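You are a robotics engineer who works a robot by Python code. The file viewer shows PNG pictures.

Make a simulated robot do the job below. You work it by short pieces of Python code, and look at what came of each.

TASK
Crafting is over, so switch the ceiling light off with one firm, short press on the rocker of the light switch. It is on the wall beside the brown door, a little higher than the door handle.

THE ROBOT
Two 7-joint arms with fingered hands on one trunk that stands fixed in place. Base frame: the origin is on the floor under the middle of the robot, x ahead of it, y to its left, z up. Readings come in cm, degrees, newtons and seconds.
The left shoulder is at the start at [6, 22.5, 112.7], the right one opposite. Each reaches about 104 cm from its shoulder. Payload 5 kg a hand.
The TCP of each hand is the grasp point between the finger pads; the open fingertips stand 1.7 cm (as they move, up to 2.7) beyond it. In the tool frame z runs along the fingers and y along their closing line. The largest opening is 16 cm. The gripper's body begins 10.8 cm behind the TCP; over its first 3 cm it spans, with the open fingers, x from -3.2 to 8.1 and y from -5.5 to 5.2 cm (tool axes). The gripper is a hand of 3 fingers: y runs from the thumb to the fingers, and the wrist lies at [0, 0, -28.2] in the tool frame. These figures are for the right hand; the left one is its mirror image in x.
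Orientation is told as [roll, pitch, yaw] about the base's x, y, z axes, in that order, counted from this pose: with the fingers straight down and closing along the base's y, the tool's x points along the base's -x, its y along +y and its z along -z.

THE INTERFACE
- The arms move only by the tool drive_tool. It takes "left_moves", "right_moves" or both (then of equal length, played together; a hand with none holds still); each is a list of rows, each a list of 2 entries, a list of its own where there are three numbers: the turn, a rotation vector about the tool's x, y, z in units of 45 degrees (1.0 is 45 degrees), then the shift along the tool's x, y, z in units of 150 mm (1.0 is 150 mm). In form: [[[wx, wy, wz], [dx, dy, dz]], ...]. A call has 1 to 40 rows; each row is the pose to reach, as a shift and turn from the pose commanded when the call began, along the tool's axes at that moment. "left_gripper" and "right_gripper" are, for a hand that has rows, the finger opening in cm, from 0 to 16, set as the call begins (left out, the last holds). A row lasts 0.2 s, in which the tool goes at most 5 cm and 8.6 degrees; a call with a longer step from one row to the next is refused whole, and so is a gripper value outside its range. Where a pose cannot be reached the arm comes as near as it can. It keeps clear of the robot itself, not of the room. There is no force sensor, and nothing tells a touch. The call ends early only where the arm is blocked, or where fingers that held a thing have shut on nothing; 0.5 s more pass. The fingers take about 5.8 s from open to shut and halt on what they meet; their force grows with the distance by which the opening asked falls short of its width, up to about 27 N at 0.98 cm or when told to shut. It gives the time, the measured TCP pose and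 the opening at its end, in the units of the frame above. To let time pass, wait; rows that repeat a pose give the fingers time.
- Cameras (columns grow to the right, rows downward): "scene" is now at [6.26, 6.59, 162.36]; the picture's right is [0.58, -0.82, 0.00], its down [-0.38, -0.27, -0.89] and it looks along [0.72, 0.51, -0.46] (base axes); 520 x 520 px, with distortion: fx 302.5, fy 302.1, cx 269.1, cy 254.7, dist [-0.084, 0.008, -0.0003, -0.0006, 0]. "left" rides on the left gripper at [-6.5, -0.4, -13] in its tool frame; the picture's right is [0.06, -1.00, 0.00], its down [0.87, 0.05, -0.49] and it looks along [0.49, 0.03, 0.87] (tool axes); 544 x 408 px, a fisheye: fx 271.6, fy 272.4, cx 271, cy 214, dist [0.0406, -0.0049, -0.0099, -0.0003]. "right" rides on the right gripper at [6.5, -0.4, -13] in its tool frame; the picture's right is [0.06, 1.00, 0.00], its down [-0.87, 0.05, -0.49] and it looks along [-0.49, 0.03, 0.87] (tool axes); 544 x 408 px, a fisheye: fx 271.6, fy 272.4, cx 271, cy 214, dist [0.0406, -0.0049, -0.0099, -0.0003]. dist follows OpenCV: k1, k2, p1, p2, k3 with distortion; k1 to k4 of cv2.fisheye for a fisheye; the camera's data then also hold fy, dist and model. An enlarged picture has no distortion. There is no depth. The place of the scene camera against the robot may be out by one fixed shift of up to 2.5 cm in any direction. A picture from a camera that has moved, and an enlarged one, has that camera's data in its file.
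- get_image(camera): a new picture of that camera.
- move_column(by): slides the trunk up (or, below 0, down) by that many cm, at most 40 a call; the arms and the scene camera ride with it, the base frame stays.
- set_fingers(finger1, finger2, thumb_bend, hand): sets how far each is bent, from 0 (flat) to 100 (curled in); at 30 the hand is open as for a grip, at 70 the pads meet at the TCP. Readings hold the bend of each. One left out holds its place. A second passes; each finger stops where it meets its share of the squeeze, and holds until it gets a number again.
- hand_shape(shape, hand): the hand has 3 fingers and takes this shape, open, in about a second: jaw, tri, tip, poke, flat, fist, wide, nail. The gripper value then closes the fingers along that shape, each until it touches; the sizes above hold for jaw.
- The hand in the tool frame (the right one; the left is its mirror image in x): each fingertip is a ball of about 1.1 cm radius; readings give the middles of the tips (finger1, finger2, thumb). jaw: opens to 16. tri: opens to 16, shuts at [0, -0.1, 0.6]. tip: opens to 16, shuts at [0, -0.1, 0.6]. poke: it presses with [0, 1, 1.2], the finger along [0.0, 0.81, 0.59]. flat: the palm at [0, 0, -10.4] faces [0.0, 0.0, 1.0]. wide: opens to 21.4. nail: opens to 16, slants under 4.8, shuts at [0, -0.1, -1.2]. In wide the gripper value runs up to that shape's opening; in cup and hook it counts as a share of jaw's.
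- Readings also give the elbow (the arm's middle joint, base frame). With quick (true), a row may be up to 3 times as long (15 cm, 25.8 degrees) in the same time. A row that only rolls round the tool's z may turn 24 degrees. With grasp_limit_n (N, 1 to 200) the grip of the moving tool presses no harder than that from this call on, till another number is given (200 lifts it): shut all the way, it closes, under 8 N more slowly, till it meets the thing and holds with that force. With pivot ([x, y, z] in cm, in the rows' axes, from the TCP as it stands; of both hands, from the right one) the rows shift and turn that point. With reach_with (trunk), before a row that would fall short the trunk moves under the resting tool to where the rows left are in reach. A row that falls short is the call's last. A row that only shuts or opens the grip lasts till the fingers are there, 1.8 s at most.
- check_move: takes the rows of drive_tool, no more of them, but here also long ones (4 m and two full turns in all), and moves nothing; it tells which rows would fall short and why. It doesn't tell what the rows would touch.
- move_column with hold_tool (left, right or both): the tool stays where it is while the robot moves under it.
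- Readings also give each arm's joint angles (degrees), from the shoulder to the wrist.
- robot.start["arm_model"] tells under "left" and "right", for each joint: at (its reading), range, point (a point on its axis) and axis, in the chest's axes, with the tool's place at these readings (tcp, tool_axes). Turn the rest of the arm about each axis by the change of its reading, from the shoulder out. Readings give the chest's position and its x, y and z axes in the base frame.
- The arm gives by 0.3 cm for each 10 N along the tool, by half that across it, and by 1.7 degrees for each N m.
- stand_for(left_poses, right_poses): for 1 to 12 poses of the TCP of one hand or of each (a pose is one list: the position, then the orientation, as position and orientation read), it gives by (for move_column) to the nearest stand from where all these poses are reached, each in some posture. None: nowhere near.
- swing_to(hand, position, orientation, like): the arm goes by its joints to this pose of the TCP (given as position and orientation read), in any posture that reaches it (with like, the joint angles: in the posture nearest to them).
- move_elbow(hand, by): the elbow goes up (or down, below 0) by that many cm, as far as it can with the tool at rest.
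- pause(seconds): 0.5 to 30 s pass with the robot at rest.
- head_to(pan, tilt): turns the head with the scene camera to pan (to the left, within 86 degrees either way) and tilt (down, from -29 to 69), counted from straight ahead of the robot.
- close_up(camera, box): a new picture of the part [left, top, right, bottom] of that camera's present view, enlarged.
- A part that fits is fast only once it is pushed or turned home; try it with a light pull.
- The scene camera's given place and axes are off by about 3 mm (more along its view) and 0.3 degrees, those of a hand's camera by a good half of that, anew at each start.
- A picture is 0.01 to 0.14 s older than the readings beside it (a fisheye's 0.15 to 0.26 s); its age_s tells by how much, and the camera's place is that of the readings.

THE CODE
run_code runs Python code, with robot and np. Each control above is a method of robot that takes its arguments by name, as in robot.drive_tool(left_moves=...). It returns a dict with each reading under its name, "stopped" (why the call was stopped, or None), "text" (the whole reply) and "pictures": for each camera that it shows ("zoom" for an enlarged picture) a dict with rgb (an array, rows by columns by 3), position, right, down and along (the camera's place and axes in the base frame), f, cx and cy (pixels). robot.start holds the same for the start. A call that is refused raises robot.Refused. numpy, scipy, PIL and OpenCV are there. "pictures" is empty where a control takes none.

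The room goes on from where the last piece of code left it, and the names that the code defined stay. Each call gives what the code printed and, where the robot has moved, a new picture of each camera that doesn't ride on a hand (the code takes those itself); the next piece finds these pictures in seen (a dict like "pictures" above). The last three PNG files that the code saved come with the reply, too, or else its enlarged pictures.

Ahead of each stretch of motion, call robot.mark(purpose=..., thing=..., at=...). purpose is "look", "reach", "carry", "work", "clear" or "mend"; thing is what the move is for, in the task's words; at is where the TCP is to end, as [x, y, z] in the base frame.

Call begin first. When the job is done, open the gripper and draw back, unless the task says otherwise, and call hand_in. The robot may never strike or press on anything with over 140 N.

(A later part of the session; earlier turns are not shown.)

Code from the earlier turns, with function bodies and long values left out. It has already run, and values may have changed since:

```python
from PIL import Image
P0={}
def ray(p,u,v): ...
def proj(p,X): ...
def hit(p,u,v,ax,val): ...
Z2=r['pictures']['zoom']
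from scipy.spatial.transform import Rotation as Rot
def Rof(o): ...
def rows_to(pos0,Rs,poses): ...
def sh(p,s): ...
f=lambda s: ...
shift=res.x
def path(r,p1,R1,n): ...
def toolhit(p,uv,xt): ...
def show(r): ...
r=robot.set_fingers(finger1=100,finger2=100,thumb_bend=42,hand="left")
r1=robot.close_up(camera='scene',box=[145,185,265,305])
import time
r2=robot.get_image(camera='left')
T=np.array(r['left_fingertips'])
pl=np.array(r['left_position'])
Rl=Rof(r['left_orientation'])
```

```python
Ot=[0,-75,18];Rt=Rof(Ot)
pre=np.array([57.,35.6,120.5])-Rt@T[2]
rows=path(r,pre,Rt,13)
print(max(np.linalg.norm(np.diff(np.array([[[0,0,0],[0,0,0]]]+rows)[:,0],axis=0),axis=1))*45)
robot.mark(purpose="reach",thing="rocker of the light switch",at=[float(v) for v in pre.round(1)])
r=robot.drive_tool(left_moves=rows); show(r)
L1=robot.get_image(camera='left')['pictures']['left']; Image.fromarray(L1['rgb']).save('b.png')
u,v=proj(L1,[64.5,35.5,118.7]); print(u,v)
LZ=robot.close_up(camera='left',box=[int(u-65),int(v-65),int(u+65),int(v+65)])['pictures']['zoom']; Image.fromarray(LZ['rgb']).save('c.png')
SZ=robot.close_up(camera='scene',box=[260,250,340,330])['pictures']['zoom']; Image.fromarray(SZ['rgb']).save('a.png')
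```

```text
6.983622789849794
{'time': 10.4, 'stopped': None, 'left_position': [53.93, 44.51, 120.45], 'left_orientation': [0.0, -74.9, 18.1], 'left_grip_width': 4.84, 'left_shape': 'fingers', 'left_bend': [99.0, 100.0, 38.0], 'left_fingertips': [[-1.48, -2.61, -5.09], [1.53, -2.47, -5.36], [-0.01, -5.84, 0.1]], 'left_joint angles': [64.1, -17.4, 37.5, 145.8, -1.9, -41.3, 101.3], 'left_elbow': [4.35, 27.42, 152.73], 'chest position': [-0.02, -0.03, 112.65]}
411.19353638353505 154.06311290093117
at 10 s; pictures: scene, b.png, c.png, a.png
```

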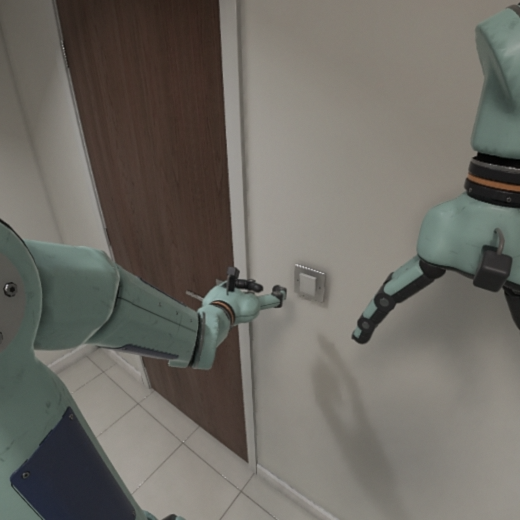

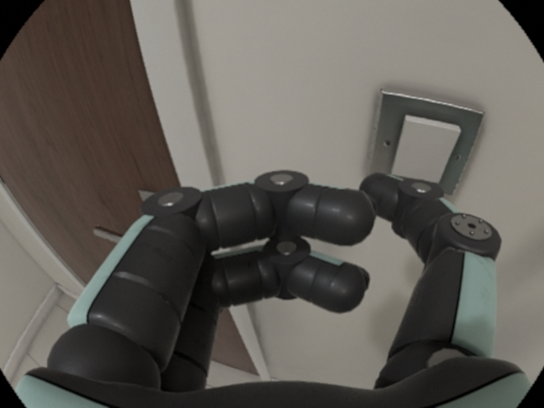

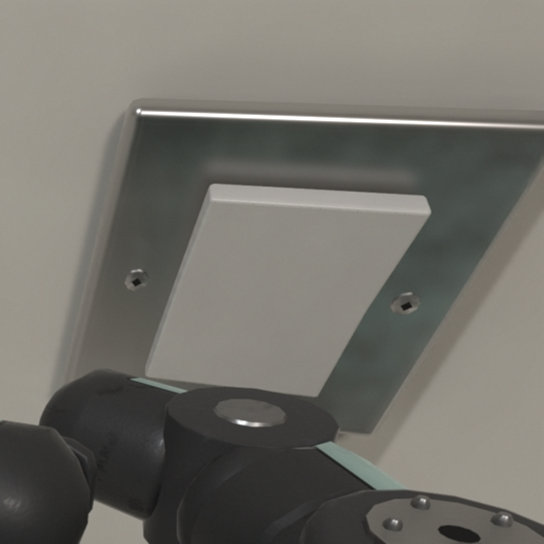

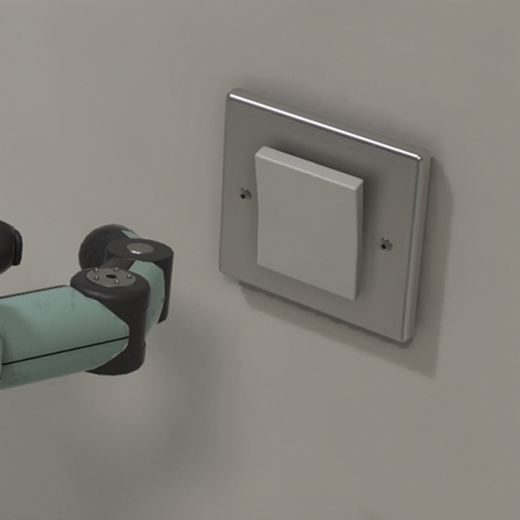

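```python
r=robot.pause(seconds=1.0); show(r)
def tri(obs):
    A=np.zeros((3,3));b=np.zeros(3);L=[]
    for p,uv in obs:
        o,d=ray(p,*uv);M=np.eye(3)-np.outer(d,d);A+=M;b+=M@o;L.append((o,M))
    X=np.linalg.solve(A,b);return X.round(2),[round(float(np.linalg.norm(M@(X-o))),2) for o,M in L]
q=sh(Z2,shift)
for nm,a,b in[('screwL',(117,227),(136,281)),('screwR',(373,318),(406,305)),('TL',(139,152),(211,201)),('TR',(323,213),(431,214)),('BL',(142,350),(146,374)),('BR',(319,418),(318,397)),('plTL',(92,43),(138,111))]:
    print(nm,tri([(q,a),(LZ,b)]))
LZ2=robot.close_up(camera='left',box=[355,80,495,220])['pictures']['zoom']; Image.fromarray(LZ2['rgb']).resize((1088,1088),Image.LANCZOS).save('c.png')
SZ=robot.close_up(camera='scene',box=[268,258,332,322])['pictures']['zoom']; Image.fromarray(SZ['rgb']).resize((1040,1040),Image.LANCZOS).save('a.png')
```

```text
{'time': 11.4, 'stopped': None, 'left_position': [53.97, 44.61, 120.44], 'left_orientation': [-0.1, -74.9, 18.1], 'left_grip_width': 4.85, 'left_shape': 'fingers', 'left_bend': [100.0, 100.0, 39.0], 'left_fingertips': [[-1.49, -2.48, -5.27], [1.53, -2.47, -5.36], [-0.05, -5.62, 0.08]], 'left_joint angles': [64.1, -17.3, 37.5, 145.8, -2.0, -41.2, 101.3], 'left_elbow': [4.16, 27.16, 152.77], 'chest position': [0.01, 0.01, 112.65]}
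screwL (array([ 63.34,  37.89, 119.83]), [0.1, 0.1])
screwR (array([ 63.41,  31.78, 119.8 ]), [0.09, 0.09])
TL (array([ 62.43,  36.97, 122.46]), [0.06, 0.06])
TR (array([ 62.5 ,  32.69, 122.45]), [0.05, 0.05])
BL (array([ 63.14,  36.98, 117.13]), [0.12, 0.12])
BR (array([ 63.15,  32.67, 117.06]), [0.09, 0.09])
plTL (array([ 63.53,  38.85, 123.95]), [0.06, 0.06])
at 11 s; pictures: scene, c.png, a.png
```

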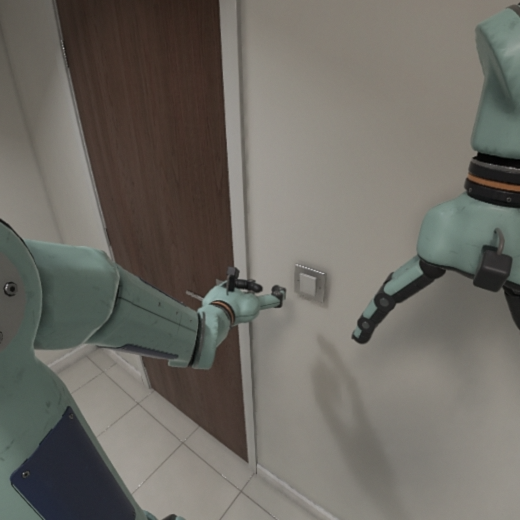

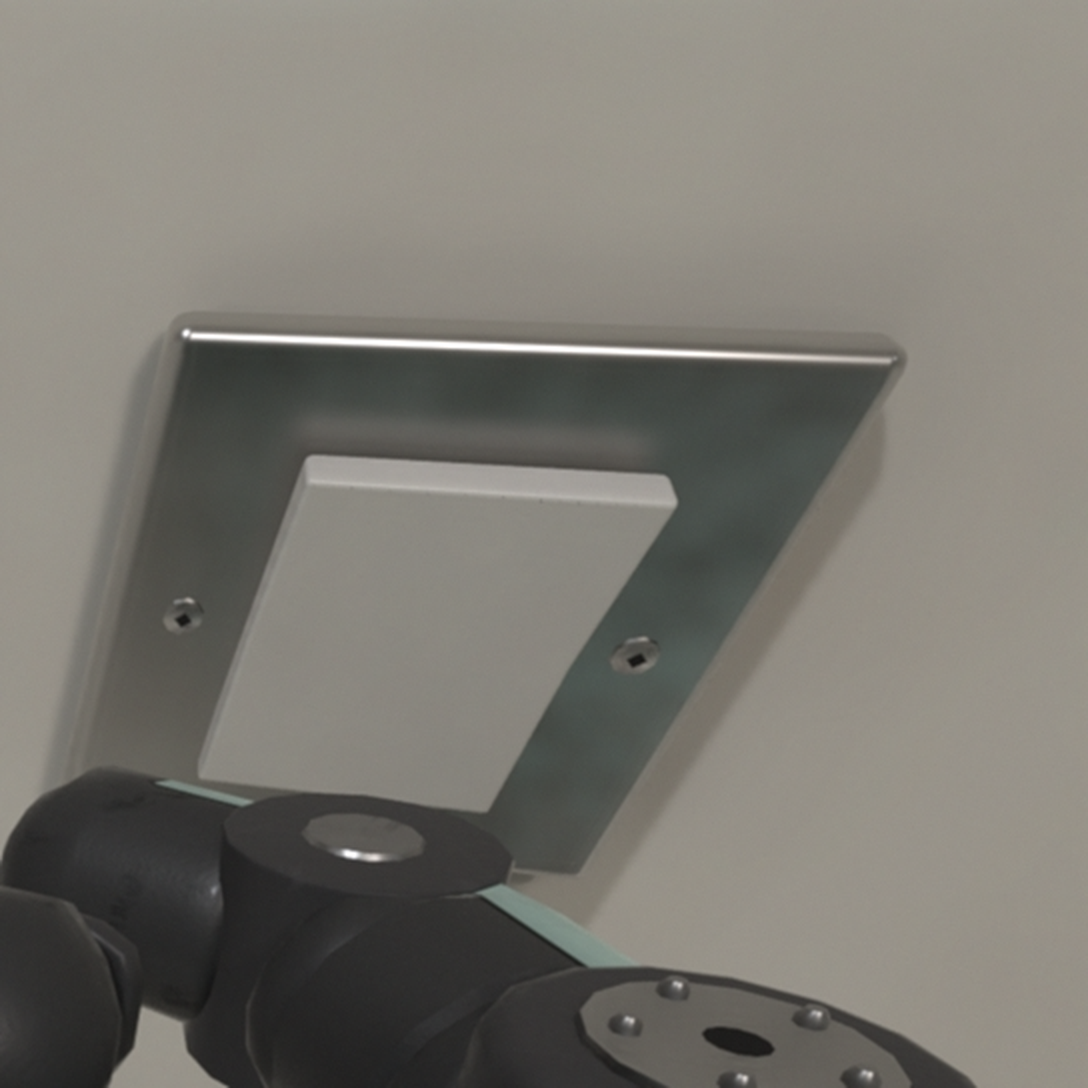

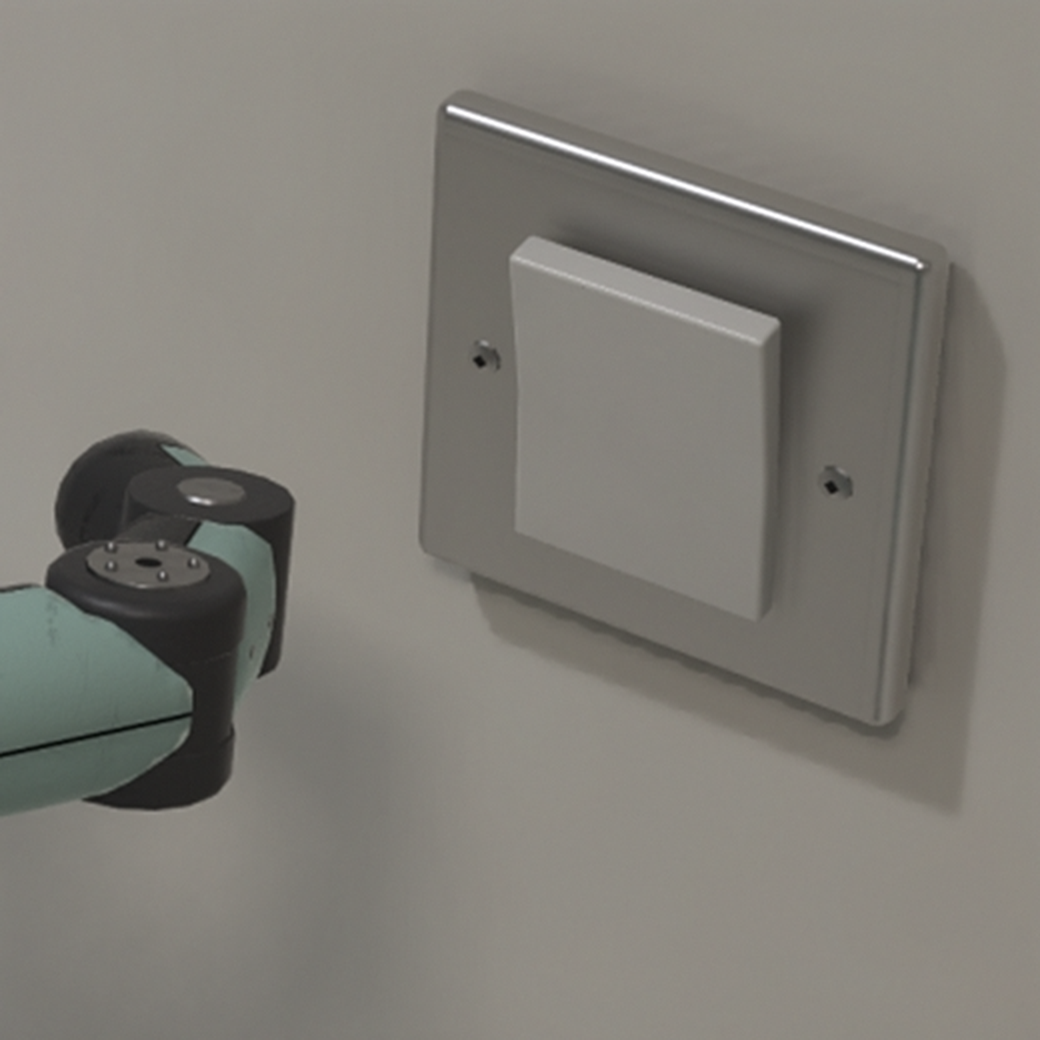

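```python
pl=np.array(r['left_position']);Rl=Rof(r['left_orientation']);T=np.array(r['left_fingertips'])
q=sh(SZ,shift)
h=lambda a:(a[0]/2-.25,a[1]/2-.25)
for nm,a,b in[('dist',(211,490),(364,835)),('mid',(149,563),(738,1041))]:
    X,e=tri([(q,h(a)),(LZ2,h(b))]);print(nm,X,e,(Rl.T@(X-pl)).round(2))
for nm,a,b in[('sL',(479,360),(183,620)),('sR',(832,486),(638,660)),('TL',(511,259),(305,485)),('TR',(763,344),(677,504)),('BL',(516,529),(200,775)),('BR',(758,619),(489,812))]:
    print(nm,tri([(q,h(a)),(LZ2,h(b))]))
tip=pl+Rl@T[2];print(tip,2*proj(q,tip),2*proj(LZ2,tip),2*1.1*q['f']/((tip-q['position'])@q['along']),2*1.1*LZ2['f']/((tip-LZ2['position'])@LZ2['along']))
for nm,uv in[('f1 dist',(281,179)),('f1 mid',(171,199))]:
    o,d=ray(L1,*uv);o=Rl.T@(o-pl);d=Rl.T@d;print(nm,(o+d*(-3.05-o[0])/d[0]).round(2))
for o in([0,-75,-5],[0,-80,-6],[0,-82,-8]):
    R=Rof(o);a=np.array([59.5,34.8,121.4])-R@T[2];b=a+[3,0,0];c=a-[8,0,-1]
    print(o,a,robot.check_move(left_moves=path(r,a,R,6)+rows_to(pl,Rl,[(b,R),(c,R)]))['text'].split('\n')[0])
```

```text
dist [ 54.72  37.4  122.23] [0.02, 0.02] [-1.33 -7.09 -1.93]
mid [ 51.1   36.02 123.6 ] [0.03, 0.03] [-1.65 -7.28 -6.02]
sL (array([ 63.72,  38.17, 119.44]), [0.01, 0.01])
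sR (array([ 63.77,  31.97, 119.42]), [0.01, 0.01])
TL (array([ 62.91,  37.25, 122.03]), [0.01, 0.01])
TR (array([ 62.9 ,  32.91, 122.08]), [0.01, 0.01])
BL (array([ 63.53,  37.23, 116.71]), [0.01, 0.01])
BR (array([ 63.51,  32.9 , 116.71]), [0.03, 0.03])
[ 55.79283712  39.29307744 120.46998852] [140.8956751  513.44001849] [109.89430264 877.58275701] 74.72020903572403 97.81924374429695
f1 dist [-3.05 -0.56 -4.17]
f1 mid [-3.05  3.19 -5.26]
[0, -75, -5] [ 59.89994355  40.40647696 121.37240923] every row is in reach
[0, -80, -6] [ 60.00046209  40.39835585 121.36465147] every row is in reach
[0, -82, -8] [ 60.19681143  40.3773005  121.36162044] every row is in reach
at 11 s; pictures: scene
```

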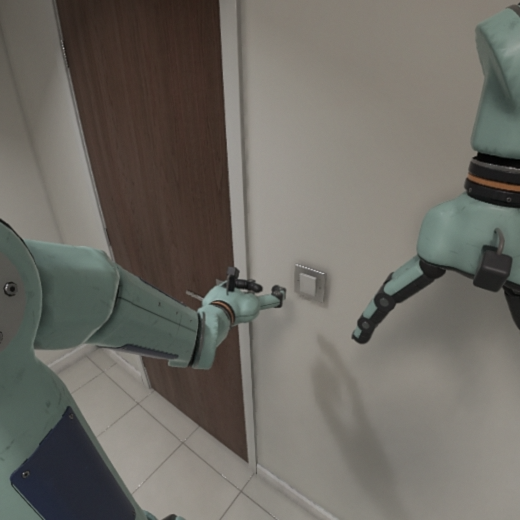

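```python
Ot=[0,-80,-6];Rt=Rof(Ot)
a=np.array([59.9,35.05,121.1])-Rt@T[2]
robot.mark(purpose="reach",thing="rocker of the light switch",at=[float(v) for v in a.round(1)])
r=robot.drive_tool(left_moves=path(r,a,Rt,6)); show(r)
time.sleep(0.6)
print(robot.check_move(left_moves=[[[0,0,0],[0,0,0]]])['text'])
L2=robot.get_image(camera='left')['pictures']['left']; Image.fromarray(L2['rgb']).save('b.png')
u,v=proj(L2,[63.5,35.1,120]); print(u,v)
LZ3=robot.close_up(camera='left',box=[int(u-80),int(v-80),int(u+80),int(v+80)])['pictures']['zoom']; Image.fromarray(LZ3['rgb']).resize((1088,1088),Image.LANCZOS).save('c.png')
SZ3=robot.close_up(camera='scene',box=[268,250,332,314])['pictures']['zoom']; Image.fromarray(SZ3['rgb']).resize((1040,1040),Image.LANCZOS).save('a.png')
```

```text
{'time': 13.1, 'stopped': None, 'left_position': [60.36, 40.65, 121.13], 'left_orientation': [-0.6, -79.9, -5.2], 'left_grip_width': 4.85, 'left_shape': 'fingers', 'left_bend': [100.0, 100.0, 39.0], 'left_fingertips': [[-1.49, -2.48, -5.27], [1.53, -2.47, -5.36], [-0.05, -5.62, 0.08]], 'left_joint angles': [56.2, -3.5, 25.6, 134.8, -39.5, -49.3, 121.0], 'left_elbow': [7.82, 36.14, 150.55], 'chest position': [-0.0, -0.01, 112.65]}
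every row is in reach
left fingertips at the last pose, as now bent (base frame): [[55.0, 38.7, 123.6], [54.5, 38.8, 120.6], [59.7, 35.1, 121.1]]
347.4460840101409 177.85202850604261
at 13 s; pictures: scene, b.png, c.png, a.png
```

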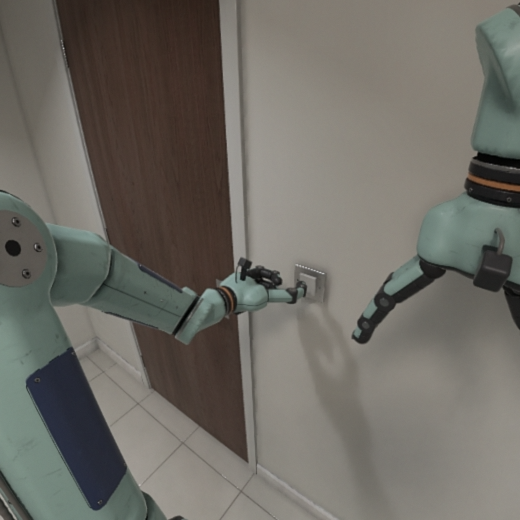

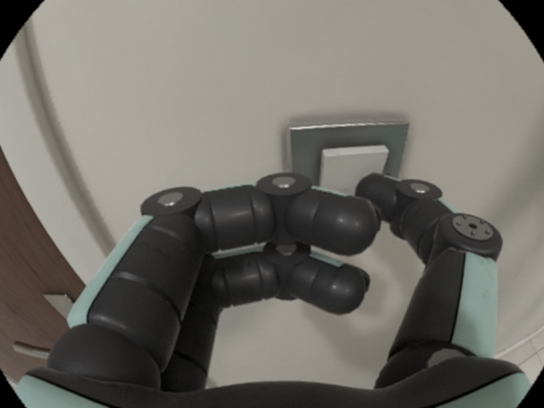

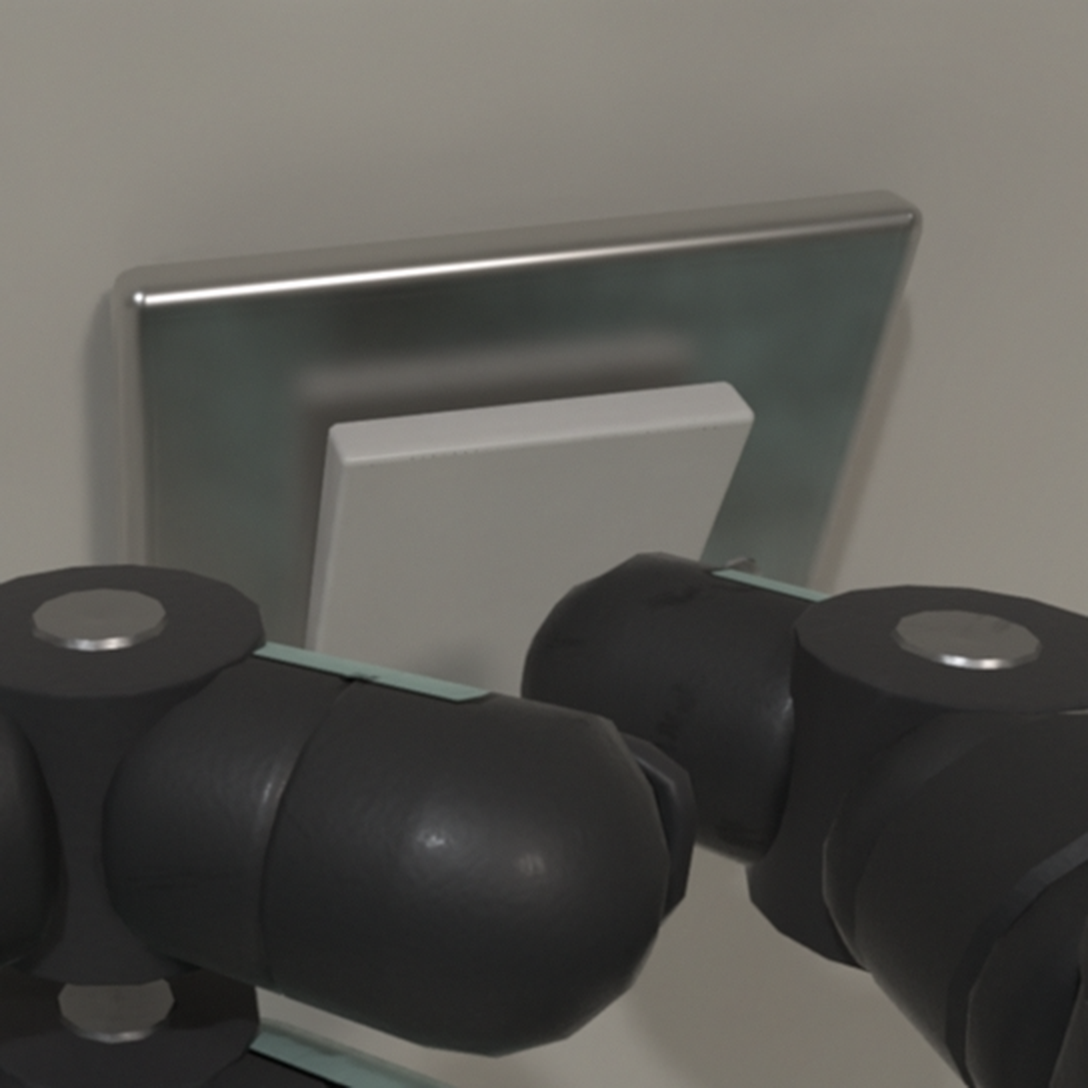

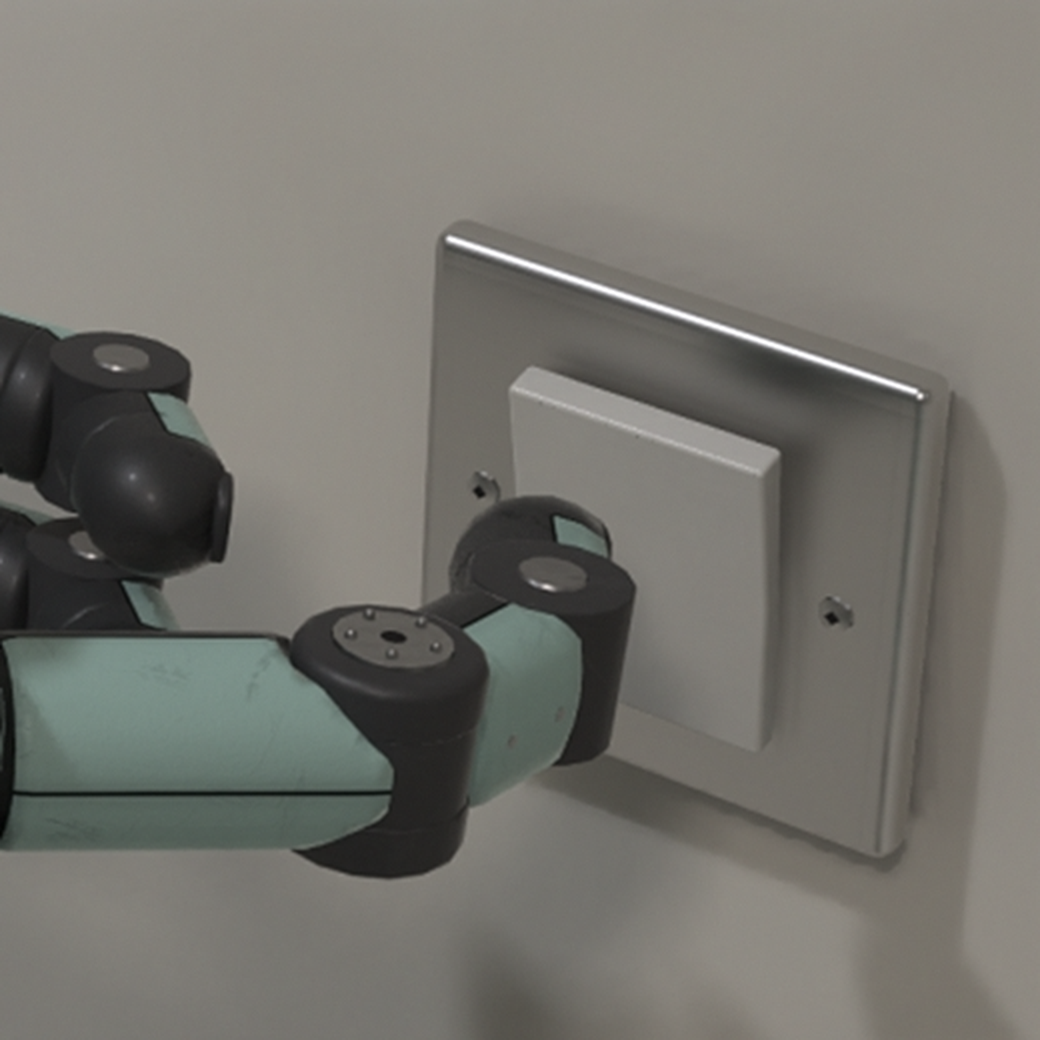

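```python
q3=sh(SZ3,shift)
for nm,a_,b_,c_ in[('TL',(511,389),(343,461),(305,485)),('TR',(763,474),(753,417),(677,504))]:
    print(nm,tri([(q3,h(a_)),(LZ3,h(b_))]),tri([(LZ2,h(c_)),(LZ3,h(b_))]))
pl=np.array(r['left_position']);Rl=Rof(r['left_orientation'])
X,e=tri([(q3,h((553,574))),(LZ3,h((966,637)))]);print(X,e,Rl.T@(X-pl))
tip=pl+Rl@T[2];print(tip,2*proj(q3,tip),2*proj(LZ3,tip))
print(LZ3['position'],pl+Rl@[-6.6,-.39,-13.0])
print(P0['scene']['rgb'].mean(),seen['scene']['rgb'].mean(),L2['rgb'].mean())
```

```text
TL (array([ 62.6 ,  37.07, 122.29]), [0.02, 0.02]) (array([ 62.2 ,  37.29, 122.42]), [0.14, 0.14])
TR (array([ 62.67,  32.79, 122.26]), [0.01, 0.01]) (array([ 62.04,  33.23, 122.53]), [0.1, 0.1])
[ 57.83  33.62 122.81] [0.04, 0.04] [-1.32384792 -7.25246349 -2.07205213]
[ 59.88006     35.04992091 121.17551717] [532.83214151 570.24894974] [630.03180031 685.65092578]
[ 48.78  41.42 129.81] [ 48.74047731  41.45256494 129.90807962]
107.79468934911243 105.4135860453649 109.57197952710496
at 13 s; pictures: none, as the robot has not moved
```

```python
robot.mark(purpose="work",thing="rocker of the light switch",at=[float(v) for v in (pl+[3.05,-.05,.05]).round(1)])
rows=[[[0,0,0],list(Rl.T@np.array([d,-.05,.05])/15)] for d in(0.9,1.8,2.6,3.05,3.05,1.6,0.0)]
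r=robot.drive_tool(left_moves=rows); show(r)
time.sleep(0.5)
L3=robot.get_image(camera='left')['pictures']['left']; Image.fromarray(L3['rgb']).save('b.png')
LZ4=robot.close_up(camera='left',box=[int(u-80),int(v-80),int(u+80),int(v+80)])['pictures']['zoom']; Image.fromarray(LZ4['rgb']).save('c.png')
SZ4=robot.close_up(camera='scene',box=[268,250,332,314])['pictures']['zoom']; Image.fromarray(SZ4['rgb']).save('a.png')
print(L3['rgb'].mean())
```

```text
{'time': 15.0, 'stopped': None, 'left_position': [60.26, 40.66, 121.29], 'left_orientation': [-0.4, -80.0, -5.5], 'left_grip_width': 4.88, 'left_shape': 'fingers', 'left_bend': [100.0, 100.0, 40.0], 'left_fingertips': [[-1.49, -2.48, -5.27], [1.53, -2.47, -5.36], [0.01, -5.73, 0.1]], 'left_joint angles': [55.5, -3.7, 24.8, 134.8, -39.7, -49.4, 121.3], 'left_elbow': [7.85, 35.86, 150.63], 'chest position': [0.03, 0.03, 112.65]}
0.7553089556901191
at 15 s; pictures: scene, b.png, c.png, a.png
```

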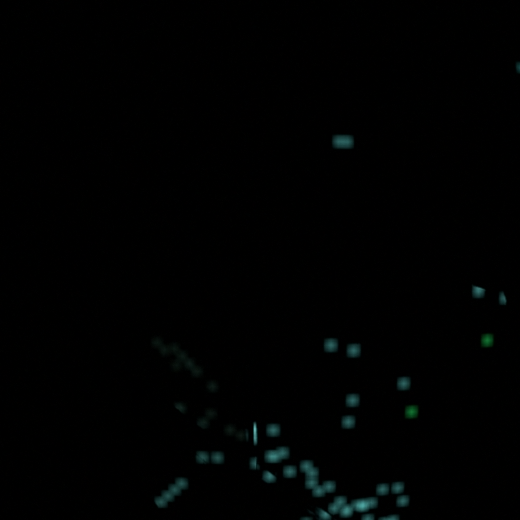

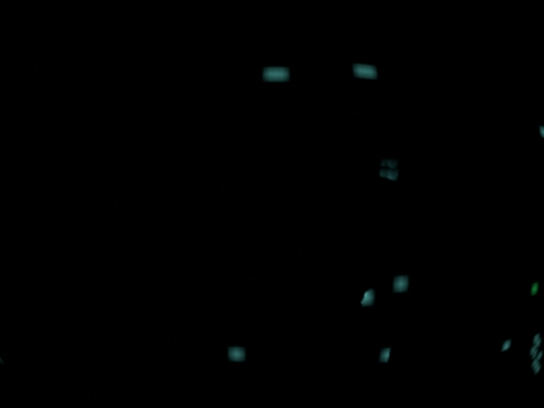

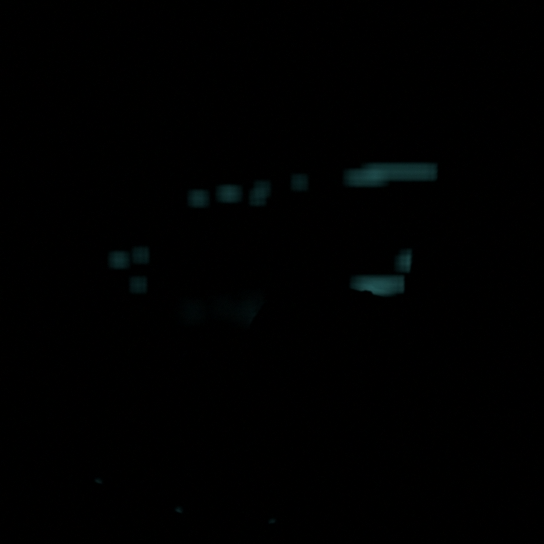

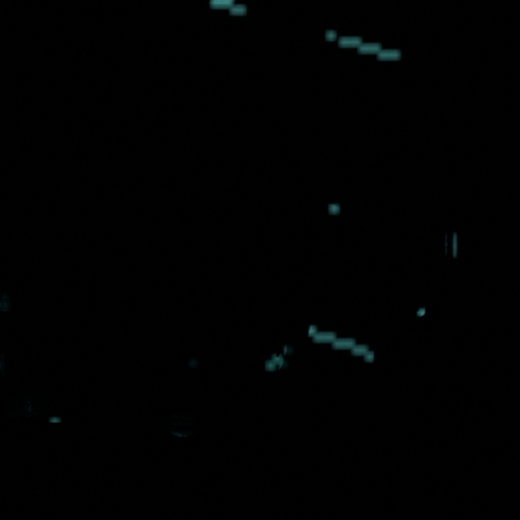

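```python
pl=np.array(r['left_position']);Rl=Rof(r['left_orientation'])
end=np.array([46.,41.,126.]);Re=Rof([0,-52,-3])
rv=Rot.from_matrix(Rl.T@Re).as_rotvec()
rows=rows_to(pl,Rl,[(pl+(end-pl)*t,Rl@Rot.from_rotvec(rv*t).as_matrix()) for t in(.15,.35,.55,.73,.87,.96,1)])
c=robot.check_move(left_moves=rows);print(c['text'])
if c['text'].startswith('every row'):
    robot.mark(purpose="clear",thing="light switch",at=[float(x) for x in end])
    r=robot.drive_tool(left_moves=rows,left_gripper=16); show(r)
    r=robot.pause(seconds=3); show(r)
    for cam in('scene','left','right'): print(cam,robot.get_image(camera=cam)['pictures'][cam]['rgb'].mean())
```

```text
every row is in reach
left fingertips at the last pose, as now bent (base frame): [[42.6, 38.6, 130.3], [40.7, 38.7, 128.0], [45.7, 35.3, 125.8]]
{'time': 21.6, 'stopped': None, 'left_position': [45.81, 40.96, 126.14], 'left_orientation': [0.1, -52.1, -3.2], 'left_grip_width': 16.01, 'left_shape': 'jaw', 'left_bend': [30.0, 30.0, 29.0], 'left_fingertips': [[-1.51, 9.08, 0.76], [1.52, 9.05, 0.62], [-0.04, -9.22, 0.5]], 'left_joint angles': [-14.5, -33.0, -20.7, 127.6, -36.7, 36.6, 75.6], 'left_elbow': [-11.93, 40.33, 144.06], 'chest position': [-0.0, 0.01, 112.57]}
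{'time': 24.6, 'stopped': None, 'left_position': [45.84, 40.99, 126.12], 'left_orientation': [0.4, -52.0, -3.3], 'left_grip_width': 16.01, 'left_shape': 'jaw', 'left_bend': [30.0, 30.0, 29.0], 'left_fingertips': [[-1.51, 9.08, 0.76], [1.52, 9.05, 0.62], [-0.04, -9.22, 0.5]], 'left_joint angles': [-14.4, -32.9, -20.6, 127.6, -36.9, 36.6, 75.6], 'left_elbow': [-11.73, 40.48, 143.89], 'chest position': [-0.0, 0.01, 112.57]}
scene 1.2427736686390534
left 2.677861279315648
right 2.119156394175317
at 25 s; pictures: scene
```

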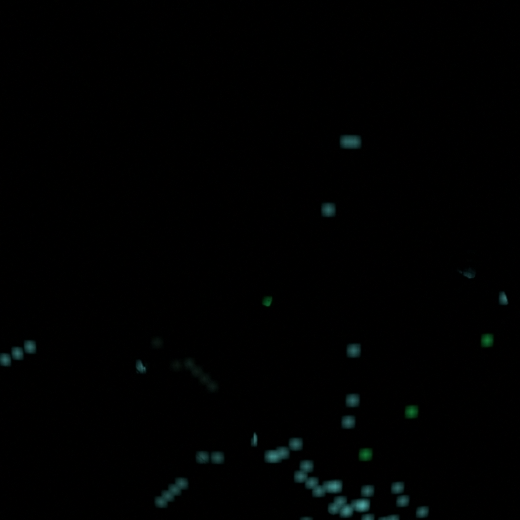

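Request:
hand_in()

```text
Handed in.
```

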